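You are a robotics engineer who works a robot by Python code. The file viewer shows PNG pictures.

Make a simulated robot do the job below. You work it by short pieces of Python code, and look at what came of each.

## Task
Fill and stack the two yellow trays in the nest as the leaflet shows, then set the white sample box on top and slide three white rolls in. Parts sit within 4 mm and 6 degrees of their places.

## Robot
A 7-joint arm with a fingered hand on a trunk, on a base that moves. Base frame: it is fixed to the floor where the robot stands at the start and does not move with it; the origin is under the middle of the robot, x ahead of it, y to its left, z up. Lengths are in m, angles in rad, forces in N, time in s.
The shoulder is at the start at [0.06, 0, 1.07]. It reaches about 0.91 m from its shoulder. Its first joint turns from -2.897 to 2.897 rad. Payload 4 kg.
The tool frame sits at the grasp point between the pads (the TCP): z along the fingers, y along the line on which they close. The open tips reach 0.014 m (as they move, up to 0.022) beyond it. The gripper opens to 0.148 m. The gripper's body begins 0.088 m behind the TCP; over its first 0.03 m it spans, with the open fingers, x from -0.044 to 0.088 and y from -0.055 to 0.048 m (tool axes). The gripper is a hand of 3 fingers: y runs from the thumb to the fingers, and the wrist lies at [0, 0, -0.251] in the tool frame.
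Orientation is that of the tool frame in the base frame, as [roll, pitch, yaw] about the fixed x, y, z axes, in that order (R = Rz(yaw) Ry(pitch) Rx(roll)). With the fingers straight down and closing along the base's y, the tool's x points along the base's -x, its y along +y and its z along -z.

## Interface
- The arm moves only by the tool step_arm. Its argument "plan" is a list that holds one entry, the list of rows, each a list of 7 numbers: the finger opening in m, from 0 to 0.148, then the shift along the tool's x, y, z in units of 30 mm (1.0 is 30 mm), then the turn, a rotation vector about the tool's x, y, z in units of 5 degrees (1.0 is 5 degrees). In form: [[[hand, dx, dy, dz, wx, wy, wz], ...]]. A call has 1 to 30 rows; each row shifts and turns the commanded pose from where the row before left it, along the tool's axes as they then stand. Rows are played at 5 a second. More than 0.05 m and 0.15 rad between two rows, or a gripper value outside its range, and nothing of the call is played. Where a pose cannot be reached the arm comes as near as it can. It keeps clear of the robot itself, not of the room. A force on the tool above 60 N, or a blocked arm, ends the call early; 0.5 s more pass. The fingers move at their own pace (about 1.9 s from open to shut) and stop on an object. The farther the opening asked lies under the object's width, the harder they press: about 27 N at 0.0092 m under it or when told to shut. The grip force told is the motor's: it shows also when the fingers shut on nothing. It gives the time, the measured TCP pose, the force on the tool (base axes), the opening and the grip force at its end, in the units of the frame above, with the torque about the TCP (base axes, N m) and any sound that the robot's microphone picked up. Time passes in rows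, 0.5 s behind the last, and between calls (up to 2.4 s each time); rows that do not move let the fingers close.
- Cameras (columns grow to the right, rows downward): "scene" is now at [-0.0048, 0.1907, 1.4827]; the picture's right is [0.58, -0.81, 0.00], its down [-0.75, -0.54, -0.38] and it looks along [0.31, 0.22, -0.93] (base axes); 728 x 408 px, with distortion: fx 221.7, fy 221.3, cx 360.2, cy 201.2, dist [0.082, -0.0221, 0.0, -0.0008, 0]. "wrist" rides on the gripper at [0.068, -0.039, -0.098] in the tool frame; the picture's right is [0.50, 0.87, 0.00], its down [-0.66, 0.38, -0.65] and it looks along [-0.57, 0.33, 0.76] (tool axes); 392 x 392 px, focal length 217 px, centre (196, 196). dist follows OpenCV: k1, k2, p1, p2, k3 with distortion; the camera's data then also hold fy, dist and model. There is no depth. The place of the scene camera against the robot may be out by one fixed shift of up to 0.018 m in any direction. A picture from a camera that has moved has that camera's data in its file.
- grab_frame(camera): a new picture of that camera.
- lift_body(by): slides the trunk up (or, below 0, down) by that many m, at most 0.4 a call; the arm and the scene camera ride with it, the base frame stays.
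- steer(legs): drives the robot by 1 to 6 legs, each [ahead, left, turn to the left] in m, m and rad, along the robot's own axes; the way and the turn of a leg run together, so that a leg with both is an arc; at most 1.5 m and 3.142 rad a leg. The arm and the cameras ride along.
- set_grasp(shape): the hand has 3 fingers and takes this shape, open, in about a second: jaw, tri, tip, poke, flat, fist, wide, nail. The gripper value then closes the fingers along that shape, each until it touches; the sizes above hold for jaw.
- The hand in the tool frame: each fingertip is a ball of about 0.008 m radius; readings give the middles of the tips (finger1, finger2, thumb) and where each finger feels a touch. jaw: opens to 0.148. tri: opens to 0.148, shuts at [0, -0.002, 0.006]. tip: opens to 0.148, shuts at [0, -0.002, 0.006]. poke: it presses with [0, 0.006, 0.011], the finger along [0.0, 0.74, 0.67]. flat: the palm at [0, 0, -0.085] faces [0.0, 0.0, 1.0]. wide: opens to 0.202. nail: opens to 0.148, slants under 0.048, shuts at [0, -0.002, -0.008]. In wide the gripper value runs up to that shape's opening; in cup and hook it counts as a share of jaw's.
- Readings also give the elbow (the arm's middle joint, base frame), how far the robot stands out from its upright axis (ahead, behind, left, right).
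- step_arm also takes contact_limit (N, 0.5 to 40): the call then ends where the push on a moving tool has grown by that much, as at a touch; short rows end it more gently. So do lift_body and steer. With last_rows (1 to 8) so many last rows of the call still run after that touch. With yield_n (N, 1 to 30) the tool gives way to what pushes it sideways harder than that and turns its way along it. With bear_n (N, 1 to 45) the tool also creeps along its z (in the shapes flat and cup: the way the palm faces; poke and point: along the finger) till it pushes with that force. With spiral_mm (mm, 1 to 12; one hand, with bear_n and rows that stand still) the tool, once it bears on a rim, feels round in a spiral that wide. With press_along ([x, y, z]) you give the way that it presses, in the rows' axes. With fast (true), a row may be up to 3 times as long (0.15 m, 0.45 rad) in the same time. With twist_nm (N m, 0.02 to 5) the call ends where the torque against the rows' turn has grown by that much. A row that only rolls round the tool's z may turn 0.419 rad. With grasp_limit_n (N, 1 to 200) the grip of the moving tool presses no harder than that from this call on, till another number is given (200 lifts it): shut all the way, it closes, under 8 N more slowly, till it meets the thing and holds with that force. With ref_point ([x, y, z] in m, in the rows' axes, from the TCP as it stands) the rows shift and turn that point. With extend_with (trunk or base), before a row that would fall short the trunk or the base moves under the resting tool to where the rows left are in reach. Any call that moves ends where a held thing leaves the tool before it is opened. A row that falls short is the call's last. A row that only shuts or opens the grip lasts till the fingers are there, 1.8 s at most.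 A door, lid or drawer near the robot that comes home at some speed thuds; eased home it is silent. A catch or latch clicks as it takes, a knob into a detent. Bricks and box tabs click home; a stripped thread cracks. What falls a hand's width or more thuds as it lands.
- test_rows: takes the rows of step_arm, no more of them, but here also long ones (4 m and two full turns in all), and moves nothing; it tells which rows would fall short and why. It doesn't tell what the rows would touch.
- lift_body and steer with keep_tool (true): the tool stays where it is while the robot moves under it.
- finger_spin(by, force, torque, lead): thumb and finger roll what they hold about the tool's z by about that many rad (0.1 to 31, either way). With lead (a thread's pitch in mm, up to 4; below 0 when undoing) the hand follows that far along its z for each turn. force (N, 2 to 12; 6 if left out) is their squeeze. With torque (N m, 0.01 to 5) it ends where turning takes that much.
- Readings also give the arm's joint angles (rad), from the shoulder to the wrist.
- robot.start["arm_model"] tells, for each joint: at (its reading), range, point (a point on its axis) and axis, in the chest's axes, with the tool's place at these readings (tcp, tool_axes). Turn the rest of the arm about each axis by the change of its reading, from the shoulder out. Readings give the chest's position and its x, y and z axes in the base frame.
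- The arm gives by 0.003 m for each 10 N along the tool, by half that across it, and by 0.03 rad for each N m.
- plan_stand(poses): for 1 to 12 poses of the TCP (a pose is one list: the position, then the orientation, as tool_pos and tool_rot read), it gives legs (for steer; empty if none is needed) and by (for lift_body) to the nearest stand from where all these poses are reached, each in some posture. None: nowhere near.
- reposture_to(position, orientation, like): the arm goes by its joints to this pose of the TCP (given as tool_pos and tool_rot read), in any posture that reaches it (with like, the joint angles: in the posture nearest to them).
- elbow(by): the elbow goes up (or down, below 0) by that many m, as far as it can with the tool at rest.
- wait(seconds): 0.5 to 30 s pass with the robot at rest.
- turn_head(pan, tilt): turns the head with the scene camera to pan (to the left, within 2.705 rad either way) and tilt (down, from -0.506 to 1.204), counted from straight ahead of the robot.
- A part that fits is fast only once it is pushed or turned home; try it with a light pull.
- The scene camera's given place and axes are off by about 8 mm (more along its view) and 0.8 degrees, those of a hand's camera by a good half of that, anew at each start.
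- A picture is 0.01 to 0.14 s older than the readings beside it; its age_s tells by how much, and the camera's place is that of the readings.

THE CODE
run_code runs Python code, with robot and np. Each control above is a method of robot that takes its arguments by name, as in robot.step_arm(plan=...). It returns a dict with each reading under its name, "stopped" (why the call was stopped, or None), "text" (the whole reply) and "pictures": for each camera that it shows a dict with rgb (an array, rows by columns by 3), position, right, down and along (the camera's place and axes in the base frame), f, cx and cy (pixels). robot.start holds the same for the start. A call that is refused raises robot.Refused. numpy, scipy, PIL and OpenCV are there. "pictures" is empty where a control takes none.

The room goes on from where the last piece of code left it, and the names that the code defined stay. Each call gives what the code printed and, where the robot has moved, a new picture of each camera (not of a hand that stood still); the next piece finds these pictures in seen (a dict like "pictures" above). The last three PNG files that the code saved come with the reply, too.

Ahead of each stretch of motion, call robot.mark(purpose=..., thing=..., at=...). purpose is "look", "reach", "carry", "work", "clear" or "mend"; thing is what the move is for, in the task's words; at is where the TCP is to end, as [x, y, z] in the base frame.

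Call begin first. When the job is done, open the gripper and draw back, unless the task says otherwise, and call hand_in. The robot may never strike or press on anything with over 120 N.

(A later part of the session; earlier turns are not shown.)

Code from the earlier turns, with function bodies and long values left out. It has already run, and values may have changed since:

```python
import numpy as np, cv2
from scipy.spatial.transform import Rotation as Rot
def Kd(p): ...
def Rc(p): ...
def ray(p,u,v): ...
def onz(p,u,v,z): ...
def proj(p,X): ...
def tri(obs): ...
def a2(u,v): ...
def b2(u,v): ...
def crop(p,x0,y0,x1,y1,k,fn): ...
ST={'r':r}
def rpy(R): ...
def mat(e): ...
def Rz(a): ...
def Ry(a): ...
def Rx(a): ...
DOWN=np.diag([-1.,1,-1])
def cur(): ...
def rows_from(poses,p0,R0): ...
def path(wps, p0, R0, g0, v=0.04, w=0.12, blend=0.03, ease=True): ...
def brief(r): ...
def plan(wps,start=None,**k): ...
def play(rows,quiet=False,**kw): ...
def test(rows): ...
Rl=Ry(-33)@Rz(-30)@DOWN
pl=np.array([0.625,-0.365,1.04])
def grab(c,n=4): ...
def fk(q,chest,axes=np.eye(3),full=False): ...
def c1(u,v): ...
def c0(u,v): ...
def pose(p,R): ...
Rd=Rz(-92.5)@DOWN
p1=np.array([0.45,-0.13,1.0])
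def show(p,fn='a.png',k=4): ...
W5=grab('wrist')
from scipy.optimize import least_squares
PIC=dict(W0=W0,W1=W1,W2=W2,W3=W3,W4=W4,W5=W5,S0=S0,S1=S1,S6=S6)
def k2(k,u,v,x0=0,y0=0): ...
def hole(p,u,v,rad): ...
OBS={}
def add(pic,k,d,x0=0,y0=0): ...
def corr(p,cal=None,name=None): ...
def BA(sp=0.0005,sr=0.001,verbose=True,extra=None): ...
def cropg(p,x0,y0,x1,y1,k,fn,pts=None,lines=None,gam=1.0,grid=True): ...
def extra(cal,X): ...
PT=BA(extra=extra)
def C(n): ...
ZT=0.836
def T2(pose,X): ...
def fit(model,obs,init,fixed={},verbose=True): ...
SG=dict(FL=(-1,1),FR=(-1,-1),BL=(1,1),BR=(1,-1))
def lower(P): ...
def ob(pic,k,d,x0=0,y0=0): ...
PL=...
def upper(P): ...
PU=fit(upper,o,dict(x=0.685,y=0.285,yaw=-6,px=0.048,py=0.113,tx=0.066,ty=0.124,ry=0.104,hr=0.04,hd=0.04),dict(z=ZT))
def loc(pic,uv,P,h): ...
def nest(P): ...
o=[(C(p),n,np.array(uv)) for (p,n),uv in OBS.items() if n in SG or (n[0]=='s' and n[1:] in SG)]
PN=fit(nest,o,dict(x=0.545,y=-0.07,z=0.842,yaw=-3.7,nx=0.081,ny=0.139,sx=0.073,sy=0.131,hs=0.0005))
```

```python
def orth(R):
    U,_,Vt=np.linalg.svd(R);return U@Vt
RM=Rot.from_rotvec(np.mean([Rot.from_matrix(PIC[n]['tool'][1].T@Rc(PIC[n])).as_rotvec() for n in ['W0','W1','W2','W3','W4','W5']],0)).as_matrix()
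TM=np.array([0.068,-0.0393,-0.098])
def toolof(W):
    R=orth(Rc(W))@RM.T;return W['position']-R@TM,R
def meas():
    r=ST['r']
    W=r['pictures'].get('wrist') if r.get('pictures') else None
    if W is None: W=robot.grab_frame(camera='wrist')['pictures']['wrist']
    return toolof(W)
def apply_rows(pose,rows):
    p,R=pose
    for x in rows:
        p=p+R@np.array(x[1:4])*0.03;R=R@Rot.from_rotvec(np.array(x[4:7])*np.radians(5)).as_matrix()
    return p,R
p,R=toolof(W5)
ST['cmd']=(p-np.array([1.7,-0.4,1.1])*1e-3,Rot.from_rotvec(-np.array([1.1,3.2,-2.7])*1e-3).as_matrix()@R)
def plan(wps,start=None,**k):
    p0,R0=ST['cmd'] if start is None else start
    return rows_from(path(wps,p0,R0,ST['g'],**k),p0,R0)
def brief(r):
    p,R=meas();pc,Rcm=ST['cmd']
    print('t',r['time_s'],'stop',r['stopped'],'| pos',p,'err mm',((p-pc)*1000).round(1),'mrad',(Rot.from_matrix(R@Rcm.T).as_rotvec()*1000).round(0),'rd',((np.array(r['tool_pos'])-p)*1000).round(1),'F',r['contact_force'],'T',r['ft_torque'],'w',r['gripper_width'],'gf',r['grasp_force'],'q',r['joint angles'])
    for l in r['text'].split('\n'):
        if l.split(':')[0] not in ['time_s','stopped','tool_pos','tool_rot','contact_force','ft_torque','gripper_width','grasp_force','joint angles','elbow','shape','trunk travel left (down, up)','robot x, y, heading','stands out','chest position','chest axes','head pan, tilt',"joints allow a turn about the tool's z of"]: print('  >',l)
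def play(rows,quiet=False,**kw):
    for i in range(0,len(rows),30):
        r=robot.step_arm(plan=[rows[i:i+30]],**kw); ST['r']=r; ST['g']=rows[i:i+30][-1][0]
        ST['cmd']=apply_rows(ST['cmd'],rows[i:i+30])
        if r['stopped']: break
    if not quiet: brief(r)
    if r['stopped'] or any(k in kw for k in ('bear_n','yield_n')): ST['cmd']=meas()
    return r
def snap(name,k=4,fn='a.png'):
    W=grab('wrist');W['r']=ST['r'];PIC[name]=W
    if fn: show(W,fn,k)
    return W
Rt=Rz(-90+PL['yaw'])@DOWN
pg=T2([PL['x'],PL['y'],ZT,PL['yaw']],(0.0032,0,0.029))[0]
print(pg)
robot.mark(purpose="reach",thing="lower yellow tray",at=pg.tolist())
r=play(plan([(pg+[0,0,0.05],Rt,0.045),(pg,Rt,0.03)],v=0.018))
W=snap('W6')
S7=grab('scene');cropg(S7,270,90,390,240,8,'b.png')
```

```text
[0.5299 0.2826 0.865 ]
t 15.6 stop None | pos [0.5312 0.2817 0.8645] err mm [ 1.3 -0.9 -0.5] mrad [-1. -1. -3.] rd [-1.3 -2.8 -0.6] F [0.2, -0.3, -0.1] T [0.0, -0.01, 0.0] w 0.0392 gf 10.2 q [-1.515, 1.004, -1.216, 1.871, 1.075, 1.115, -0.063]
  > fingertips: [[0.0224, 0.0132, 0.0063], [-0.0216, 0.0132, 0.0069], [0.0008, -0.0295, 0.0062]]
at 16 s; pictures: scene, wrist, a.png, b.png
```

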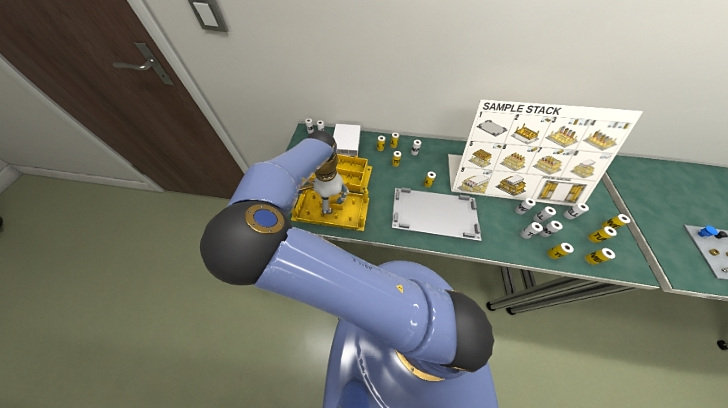

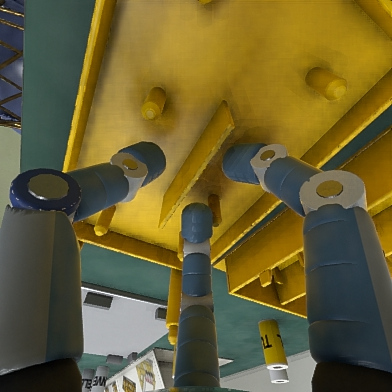

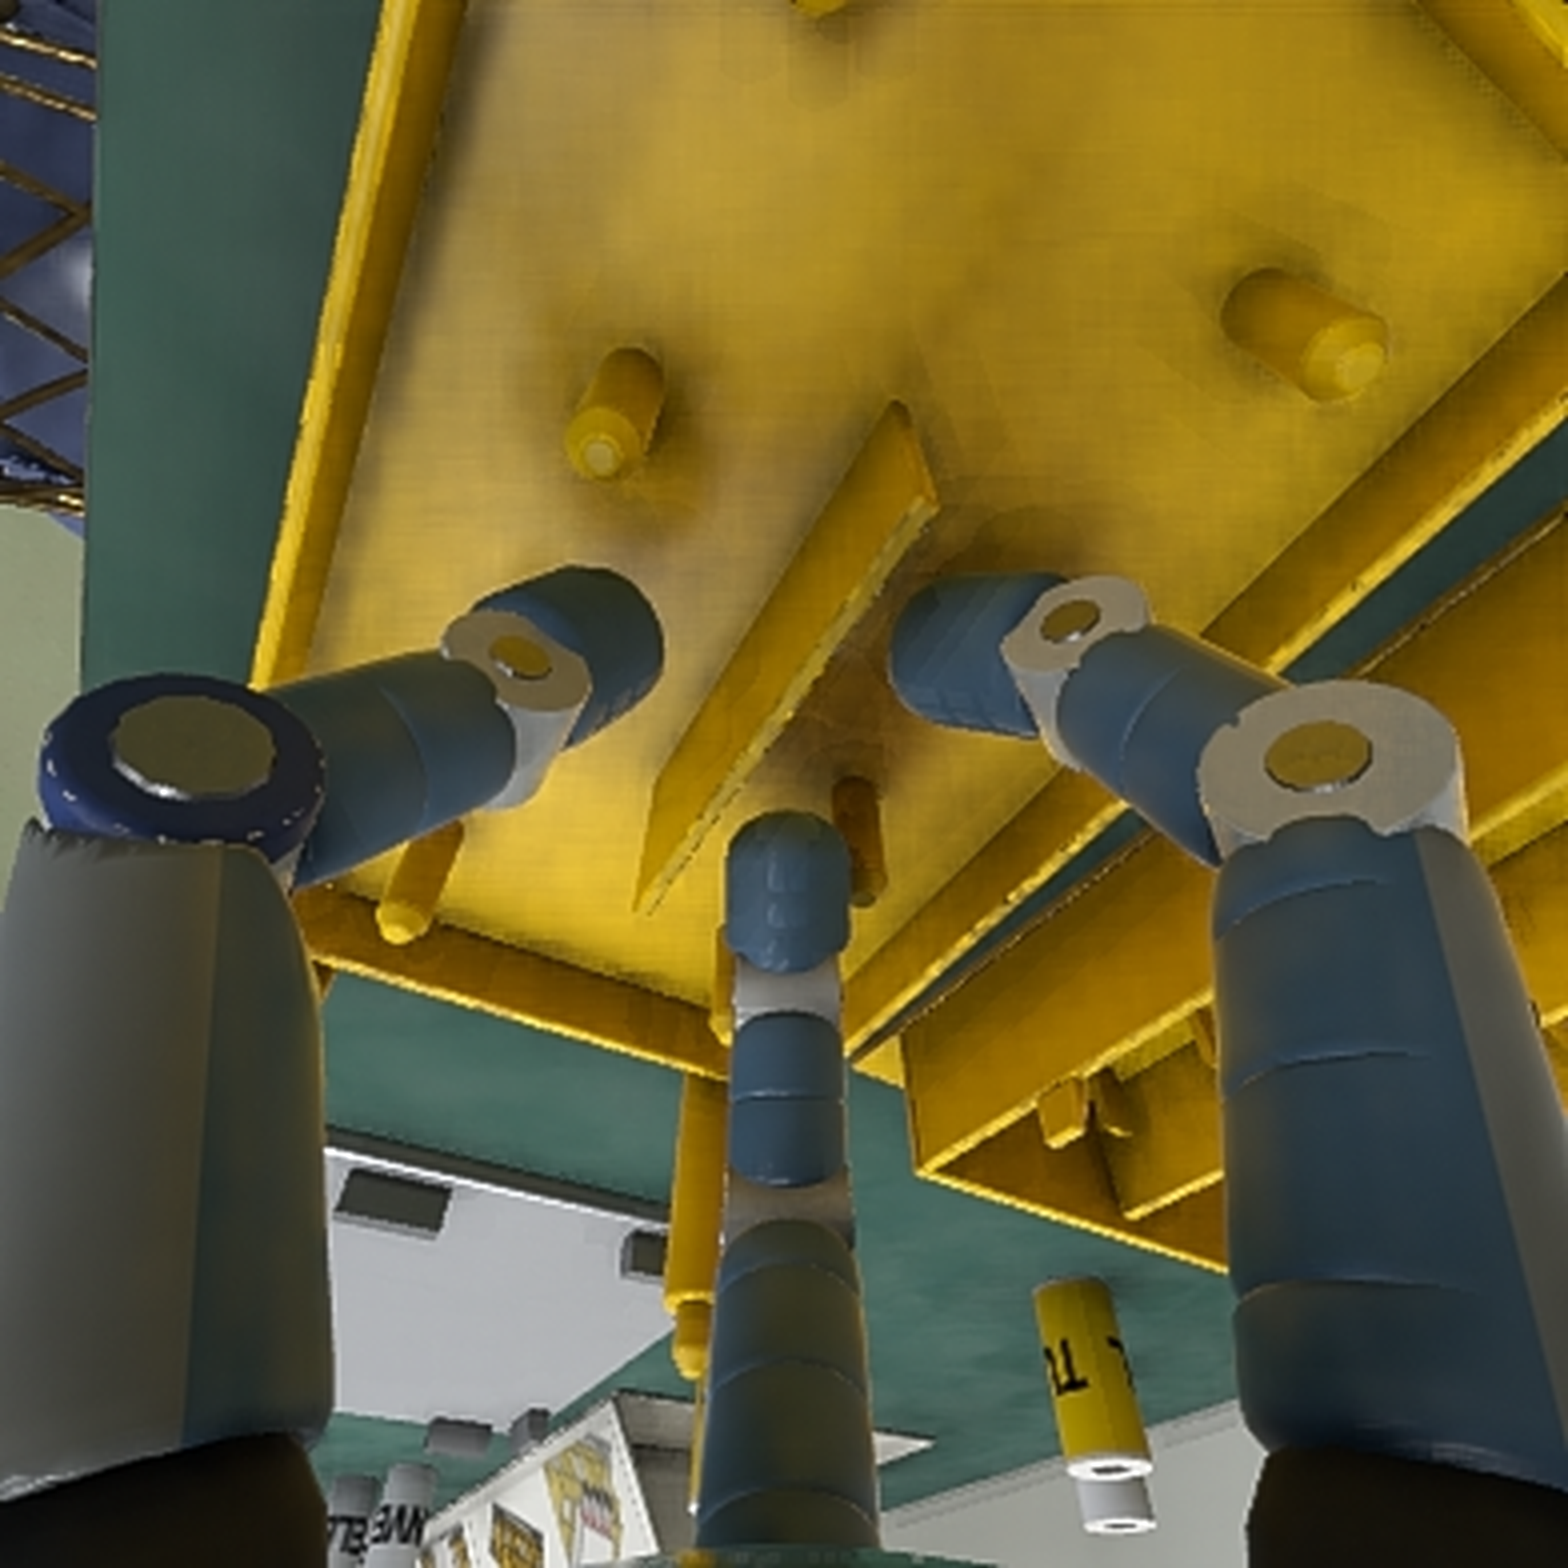

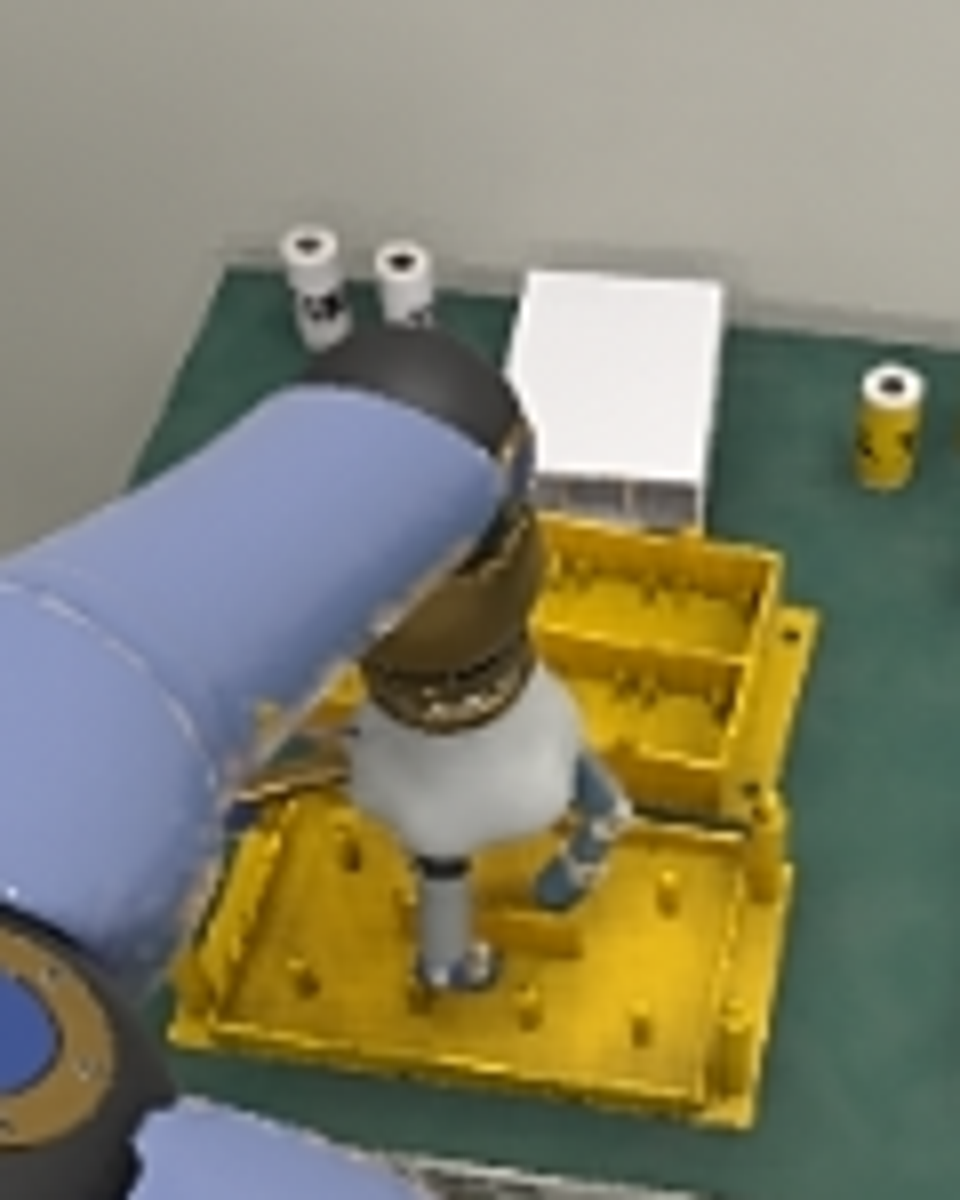

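```python
o6=ob('W6',4,dict(ptF1=(599,457),ptB1=(1357,364),ptF3=(398,930),ribL=(929,507),ribR=(643,913),ribL0=(897,404),pbF1=(631,383),pbB1=(1267,311),pbB2=(856,792)))
M=lower(PL)
for p,n,uv in o6: print(n,(proj(p,T2([PL['x'],PL['y'],ZT,PL['yaw']],M[n]))[0]-uv).round(1))
fx={k:v for k,v in PL.items() if k not in('x','y','z','yaw')}
P6=fit(lower,o6,dict(x=PL['x'],y=PL['y'],z=ZT,yaw=PL['yaw']),fx)
print(toolof(PIC['W6']))
```

```text
ptF1 [-0.1 -0.8]
ptB1 [-76.6  82.1]
ptF3 [-0.4  0.1]
ribL [-0.9  1.1]
ribR [-1.1  1.7]
ribL0 [-0.4  0.6]
pbF1 [-0.3 -0.4]
pbB1 [-63.5  71.6]
pbB2 [-1.  0.]
{'a': 0.0239, 'b': 0.033, 'hp': 0.0282, 'px': 0.0478, 'py': 0.1131, 'hP': 0.0739, 'hS': 0.0632, 'tx': 0.0657, 'ty': 0.1226, 'ry': 0.1019, 'hr': 0.0201, 'rl': 0.039, 'hrib': 0.0362, 'x': 0.5271, 'y': 0.2834, 'z': 0.8361, 'yaw': -3.3403}
rms 34.25 [('ptF1', [0.2, -1.2]), ('ptB1', [-75.3, 81.1]), ('ptF3', [1.0, 0.4]), ('ribR', [0.2, 1.7]), ('pbB1', [-62.4, 70.6])]
(array([0.5312, 0.2818, 0.8646]), array([[ 0.0703,  0.9975,  0.0012],
       [ 0.9975, -0.0703, -0.0008],
       [-0.0007,  0.0013, -1.    ]]))
at 16 s; pictures: none, as the robot has not moved
```

```python
o6=ob('W6',4,dict(ptF1=(599,457),ptB0=(1357,364),ptF3=(398,930),ribL=(929,507),ribR=(643,913),ribL0=(897,404),pbF1=(631,383),pbB0=(1267,311),pbB2=(856,792)))
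P6=fit(lower,o6,dict(x=PL['x'],y=PL['y'],z=ZT,yaw=PL['yaw']),fx)
def still(g,n=1): return [[g,0,0,0,0,0,0] for i in range(n)]
robot.mark(purpose="reach",thing="lower yellow tray",at=pg.tolist())
r=play(still(0.0,2))
robot.mark(purpose="carry",thing="lower yellow tray",at=[0.548,-0.071,0.871])
r=play(plan([(pg+[0,0,0.035],Rt,0.0)],v=0.014))
W=snap('W7')
```

```text
{'a': 0.0239, 'b': 0.033, 'hp': 0.0282, 'px': 0.0478, 'py': 0.1131, 'hP': 0.0739, 'hS': 0.0632, 'tx': 0.0657, 'ty': 0.1226, 'ry': 0.1019, 'hr': 0.0201, 'rl': 0.039, 'hrib': 0.0362, 'x': 0.527, 'y': 0.283, 'z': 0.8359, 'yaw': -3.7084}
rms 0.92 [('ptF1', [0.5, -0.8]), ('ribR', [-0.3, 1.6]), ('pbB0', [-2.6, -1.8])]
t 17.8 stop None | pos [0.5314 0.282  0.864 ] err mm [ 1.5 -0.7 -1. ] mrad [-1. -1. -2.] rd [-1.5 -3.  -0.5] F [-0.2, -0.8, -0.2] T [0.02, -0.05, -0.01] w 0.0037 gf 27.4 q [-1.515, 1.004, -1.215, 1.873, 1.075, 1.114, -0.065]
  > mean force: [-0.27, 0.15, -0.08]
  > fingertips: [[0.0033, 0.0022, 0.0055], [-0.0047, 0.0018, 0.0051], [0.0005, -0.0105, 0.0052]]
  > touch: [-, -, [-0.0002, -0.0061, 0.005]]
t 19.0 stop None | pos [0.5307 0.2818 0.9001] err mm [ 0.8 -0.8  0.1] mrad [-1. -2. -4.] rd [ 0.  -2.7 -0.2] F [-0.8, 0.3, -1.2] T [0.01, 0.0, -0.02] w 0.0037 gf 26.9 q [-1.543, 0.946, -1.271, 1.854, 1.0, 1.164, -0.023]
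  > fingertips: [[0.0033, 0.0022, 0.0055], [-0.0047, 0.0018, 0.0051], [0.0005, -0.0105, 0.0052]]
  > touch: [-, -, [0.0001, -0.0061, 0.0051]]
at 19 s; pictures: scene, wrist, a.png
```

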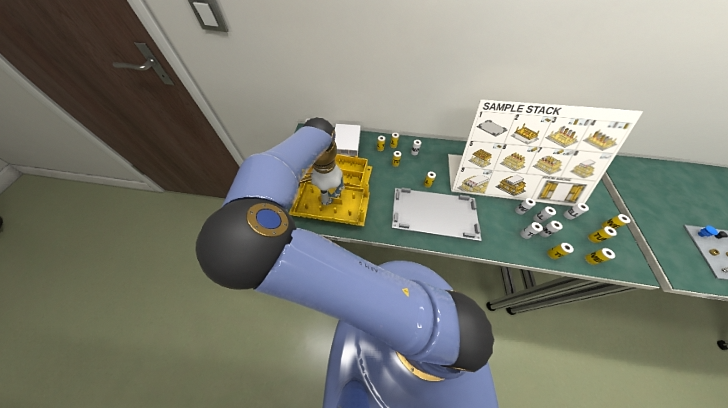

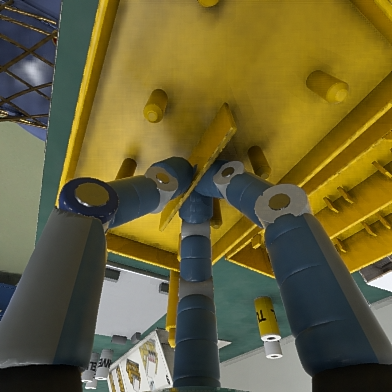

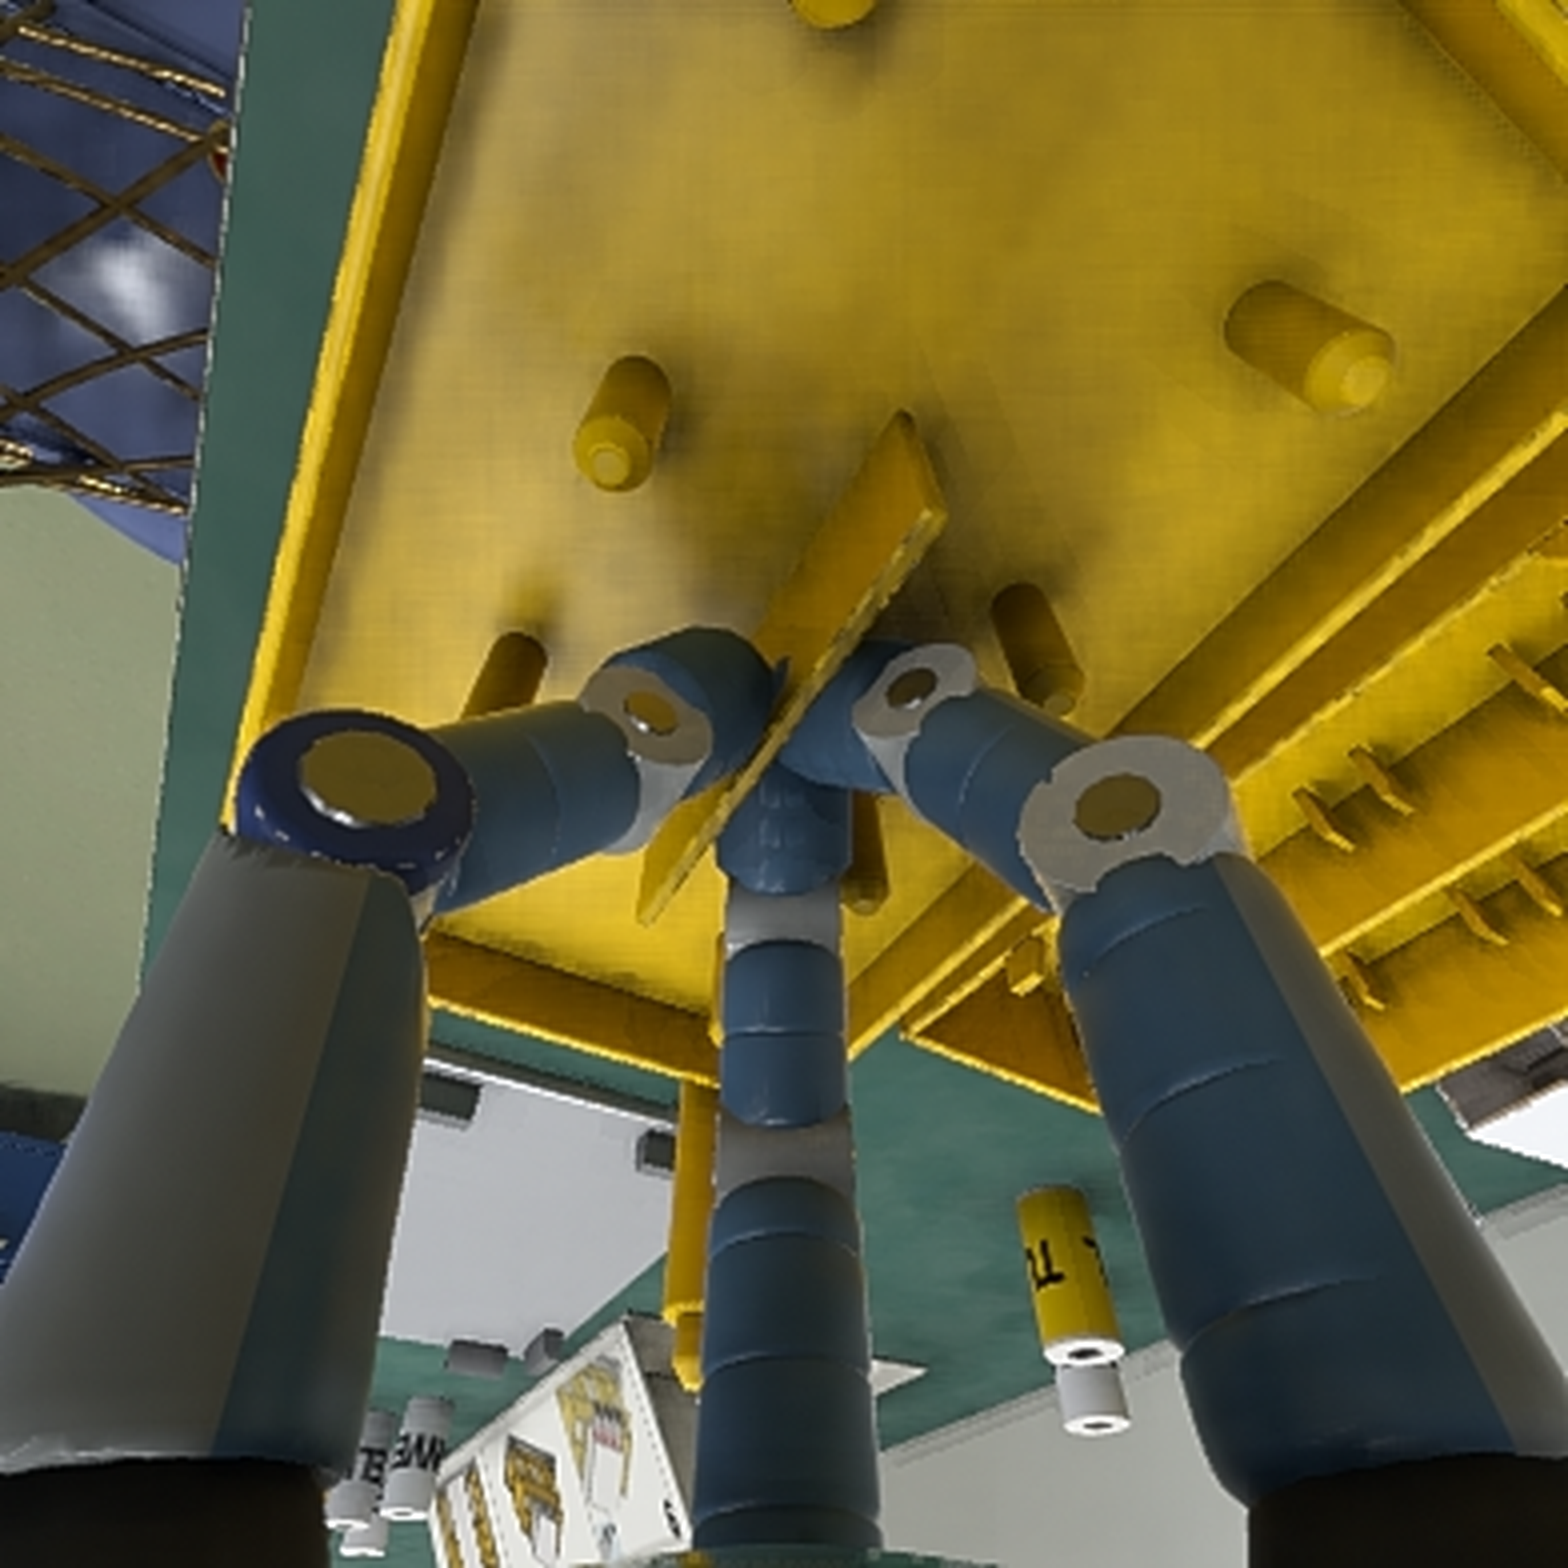

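```python
def fit6(M,obs,p0,R0,prior=None):
    def f(x):
        R=Rot.from_rotvec(x[3:]).as_matrix()@R0
        e=[(proj(p,R@np.array(M[n])+p0+x[:3])[0]-uv) for p,n,uv in obs]
        if prior is not None: e.append(x/np.array(prior)*0.4)
        return np.concatenate(e)
    o=least_squares(f,np.zeros(6),loss='soft_l1',f_scale=0.5,x_scale=0.001)
    print('rms',np.sqrt((o.fun**2).mean()).round(2),'d',(o.x*1000).round(1))
    return p0+o.x[:3],Rot.from_rotvec(o.x[3:]).as_matrix()@R0
# tray-fixed points as seen before the grip (W6), so that model errors cancel
hs=dict(ptF1=.0282,ptB0=.0282,ribL=.0355,ribR=.0355,ribL0=.002,pbF1=.002,pbB0=.002)
PLp=np.array([PL['x'],PL['y'],ZT]);RL=Rz(PL['yaw'])
M6={n:RL.T@(onz(p,*uv,ZT+hs[n])-PLp) for p,n,uv in o6 if n in hs}
M6['ptB2']=np.array(M['ptB2'])
o7=ob('W7',4,dict(ptF1=(610,467),ptB0=(1364,379),ribL=(936,517),ribR=(646,922),ribL0=(903,413),pbF1=(637,390),pbB0=(1270,323)))
pT,RT=fit6(M6,o7,PLp+[0,0,0.035],RL,prior=[.01,.01,.01,.02,.02,.05])
p,R=toolof(PIC['W7'])
hp,hR=R.T@(pT-p),R.T@RT
print('tray',pT,np.degrees(rpy(RT)),'in hand',hp)
Rn=Rz(PN['yaw']);pn=np.array([PN['x'],PN['y'],PN['z']])
Rp=Rz(PN['yaw']-np.degrees(rpy(RT))[2])@R
pp=pn-Rp@hp;print(pp)
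Rp=Rz(PN['yaw']-np.degrees(rpy(RT))[2])@Rt
robot.mark(purpose="carry",thing="lower yellow tray",at=pp.tolist())
r=play(plan([((0.532,0.24,0.915),None,0.0),((pp[0],pp[1]+0.03,0.915),Rp,0.0),(pp+[0,0,0.022],Rp,0.0)],v=0.03))
W=snap('W8')
S8=grab('scene');cropg(S8,370,150,510,260,9,'b.png')
```

```text
rms 0.24 d [ 0.3 -0.6  1.3 -5.1  5.6 -8.9]
tray [0.5271 0.2822 0.8723] [-0.3164  0.3    -4.3926] in hand [ 0.0002 -0.0037  0.0278]
[ 0.5486 -0.071   0.8703]
t 22.2 stop None | pos [ 0.5491 -0.0717  0.8923] err mm [ 0.5 -0.7  0. ] mrad [5. 1. 0.] rd [ 0.  -3.4 -1. ] F [-0.4, -1.1, -2.0] T [0.01, -0.01, -0.03] w 0.0037 gf 26.5 q [-0.787, 0.763, -1.26, 2.135, 0.923, 0.972, -0.955]
  > fingertips: [[0.0033, 0.0022, 0.0055], [-0.0047, 0.0018, 0.0051], [0.0005, -0.0105, 0.0052]]
  > touch: [-, -, [-0.0007, -0.0066, 0.0051]]
at 22 s; pictures: scene, wrist, a.png, b.png
```

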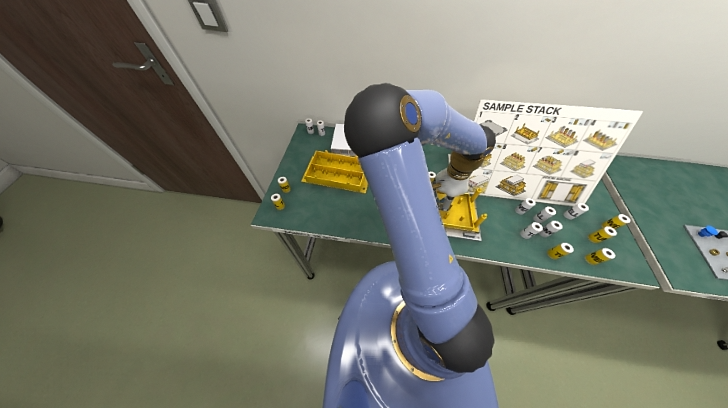

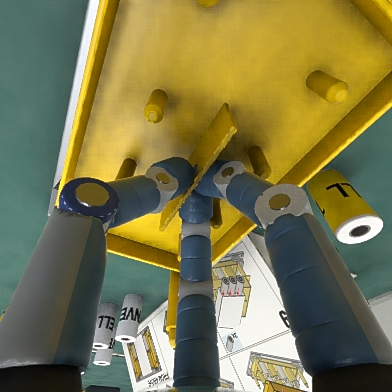

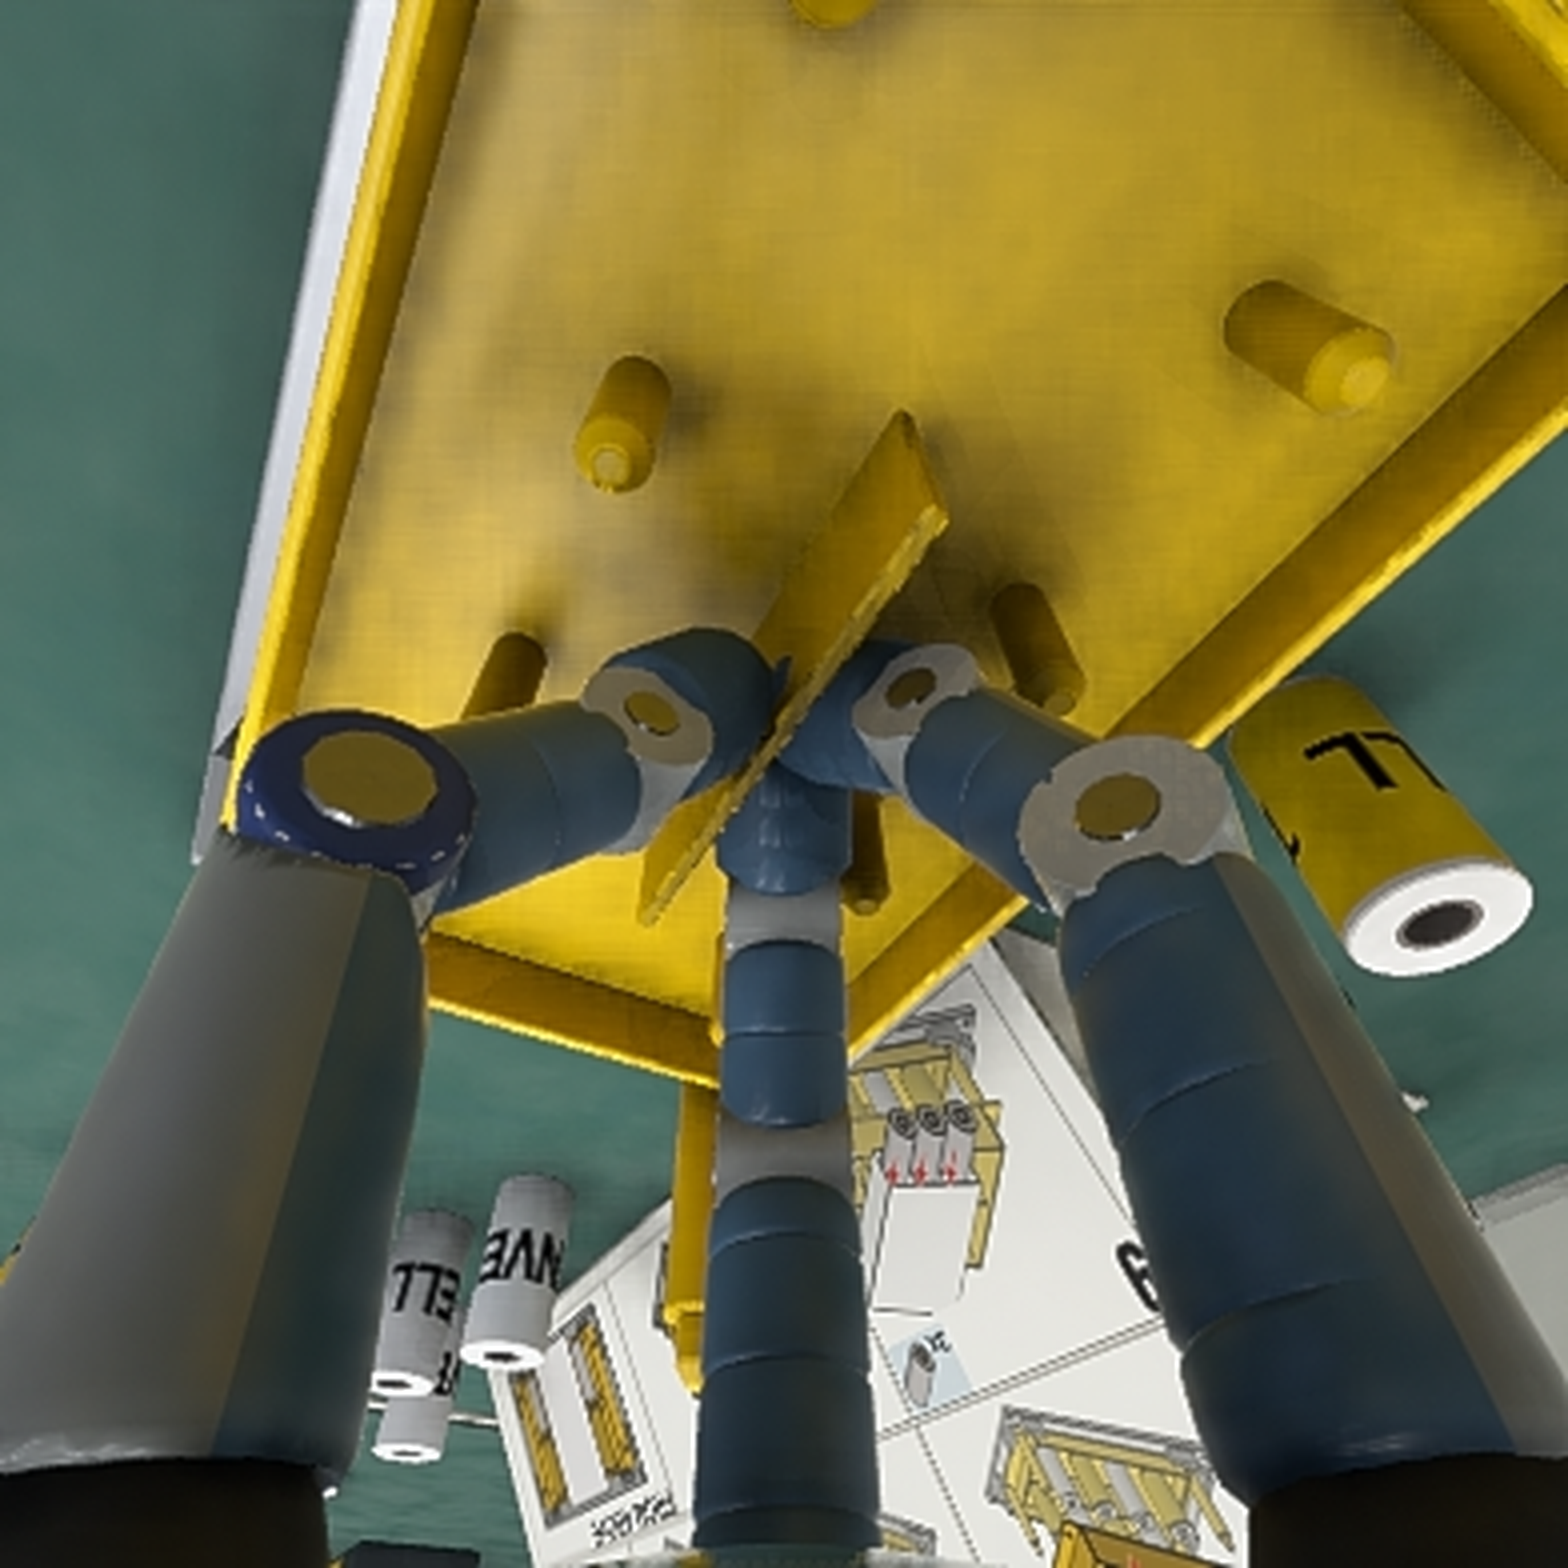

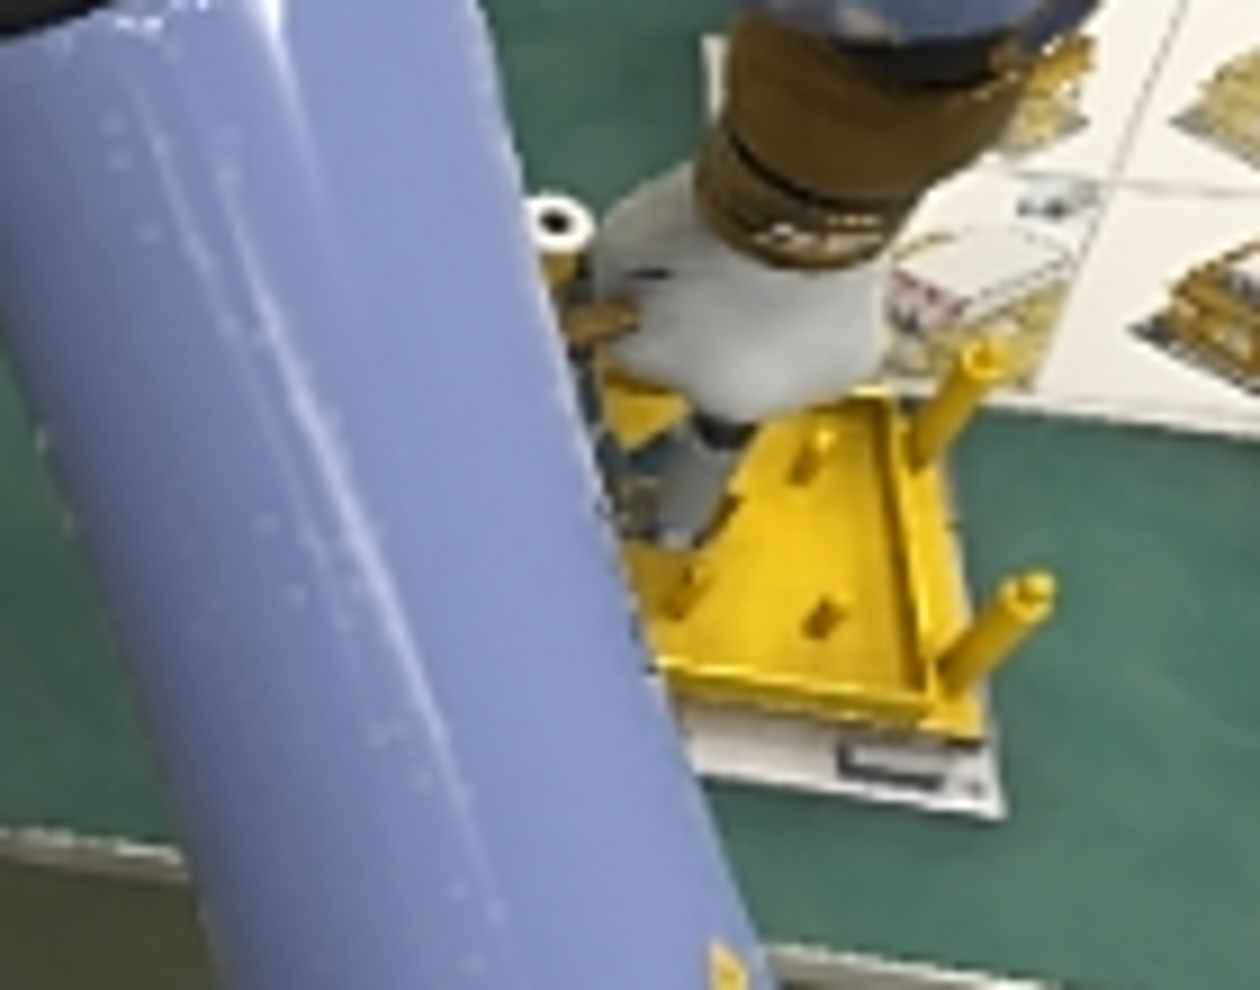

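```python
r=play(plan([(pp+[-0.0003,0.0005,-0.004],Rp,0.0)],v=0.004,ease=False),contact_limit=4)
W=snap('W9',k=3)
```

```text
t 24.2 stop stopped in row 7: the force on the tool changed by as much as was asked; the commanded pose now lies on the row's line, as far along as the tool got | pos [ 0.5481 -0.071   0.8717] err mm [-0.2 -0.5  5.4] mrad [ 2.  2. -2.] rd [ 0.6 -2.2 -0.6] F [-0.5, 0.1, -1.2] T [0.01, -0.05, -0.04] w 0.0037 gf 26.6 q [-0.749, 0.784, -1.197, 2.149, 0.969, 0.927, -0.983]
  > fingertips: [[0.0033, 0.0022, 0.0055], [-0.0047, 0.0018, 0.0051], [0.0005, -0.0105, 0.0052]]
  > touch: [-, -, [-0.0001, -0.0061, 0.0047]]
  > stopped in row 7: the force on the tool changed by as much as was asked; the commanded pose now lies on the row's line, as far along as the tool got
at 24 s; pictures: scene, wrist, a.png
```

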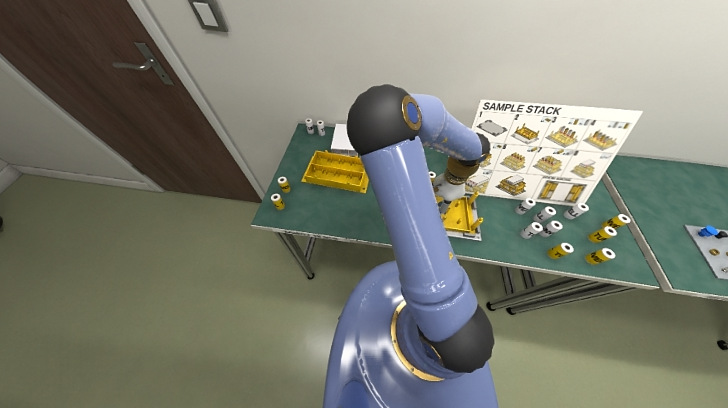

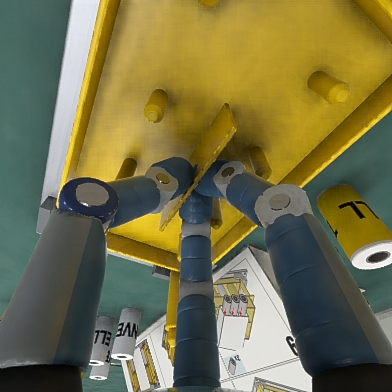

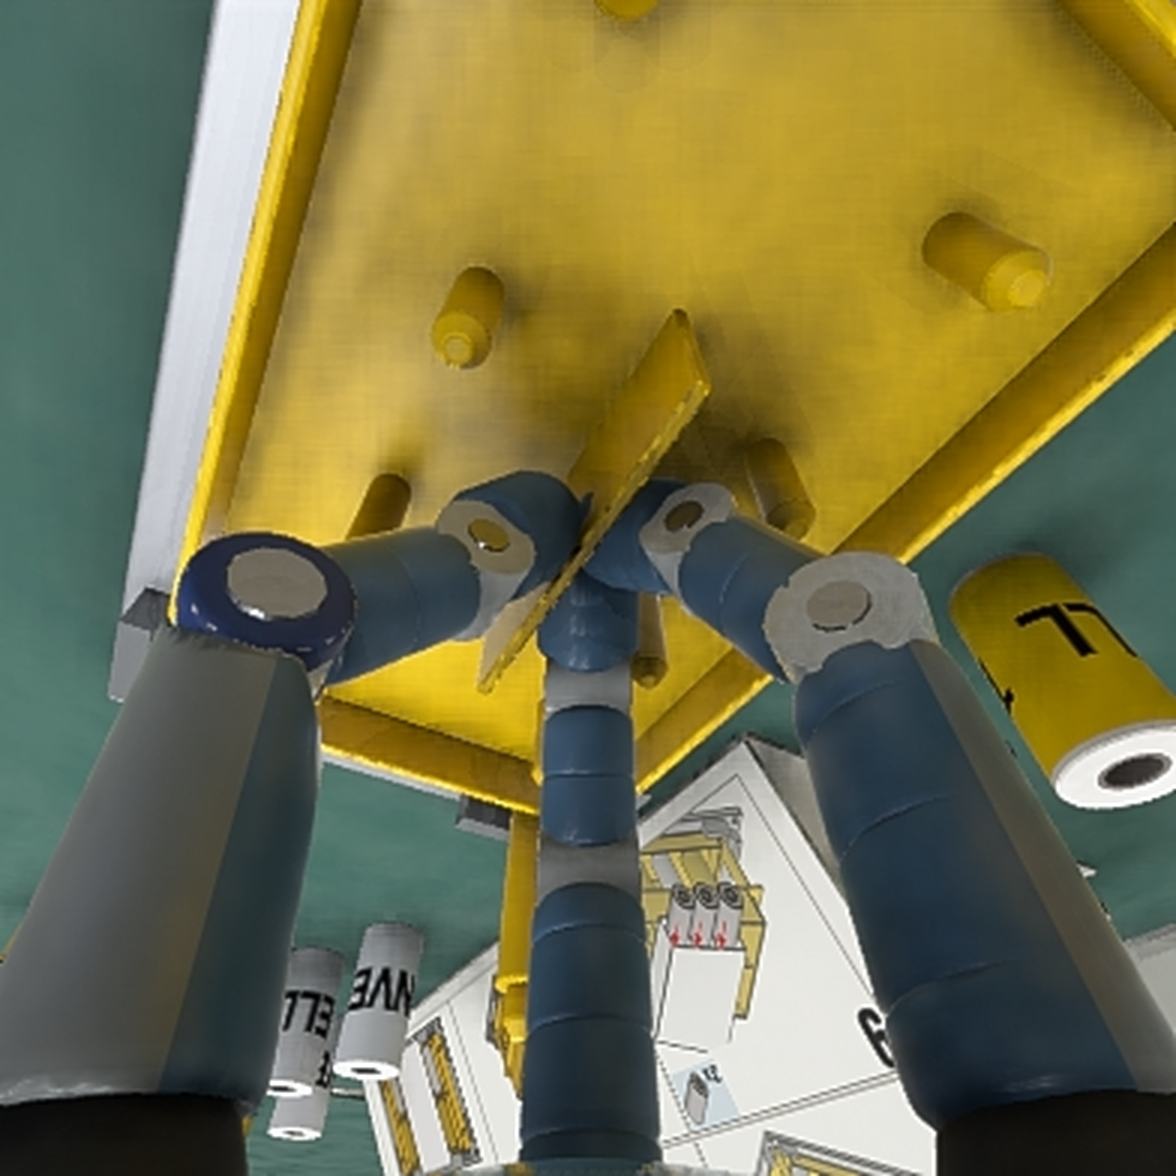

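```python
def tool_ray(W,uv):
    q=corr(W);p,R=toolof(W);return R.T@(q['position']-p),R.T@ray(q,*uv)
def disc(W,uv,az,off):
    o,d=tool_ray(W,uv);e=np.array([np.cos(np.radians(az)),np.sin(np.radians(az)),0]);n=np.array([-e[1],e[0],0]);n*=np.sign(n@o)
    t=(off-n@o)/(n@d);X=o+t*d;return np.array([X@e,X[2]])
for nm,a,b,c,d in [('W5',(1491,474),(1568,740),(78,476),(25,738)),('W6',(1070,620),(1319,756),(521,657),(193,747)),('W7',(911,685),(1117,805),(651,712),(367,778))]:
    W=PIC[nm]
    print(nm,'f1 DIP',disc(W,k2(4,*a),30,0.0085),'PIP',disc(W,k2(4,*b),30,0.0095),'thumb DIP',disc(W,k2(4,*c),-90,0.0085),'PIP',disc(W,k2(4,*d),-90,0.0105))
# sizes of roll and pin from close pictures
W=PIC['W8'];q=corr(W)
for uv in [(1344,940),(1533,893),(1397,933),(1483,913),(1440,922)]: print(onz(q,*k2(4,*uv),0.8925))
q=corr(PIC['W7'])
for uv,z in [((574,452),0.8723+0.024),((655,452),0.8723+0.024),((592,467),0.8723+0.028),((629,467),0.8723+0.028)]: print(onz(q,*k2(4,*uv),z))
```

```text
W5 f1 DIP [ 0.0775 -0.0219] PIP [ 0.0653 -0.053 ] thumb DIP [ 0.0773 -0.0207] PIP [ 0.0635 -0.0522]
W6 f1 DIP [ 0.041  -0.0155] PIP [ 0.0527 -0.0469] thumb DIP [ 0.0367 -0.019 ] PIP [ 0.0552 -0.048 ]
W7 f1 DIP [ 0.0224 -0.0142] PIP [ 0.0381 -0.0443] thumb DIP [ 0.0216 -0.0187] PIP [ 0.0439 -0.045 ]
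[ 0.6576 -0.0676  0.8925]
[ 0.6757 -0.0448  0.8925]
[ 0.6643 -0.0621  0.8925]
[ 0.6729 -0.0518  0.8925]
[ 0.6684 -0.0567  0.8925]
[0.4922 0.3065 0.8963]
[0.5007 0.3106 0.8963]
[0.4948 0.3075 0.9003]
[0.4985 0.3093 0.9003]
at 24 s; pictures: none, as the robot has not moved
```

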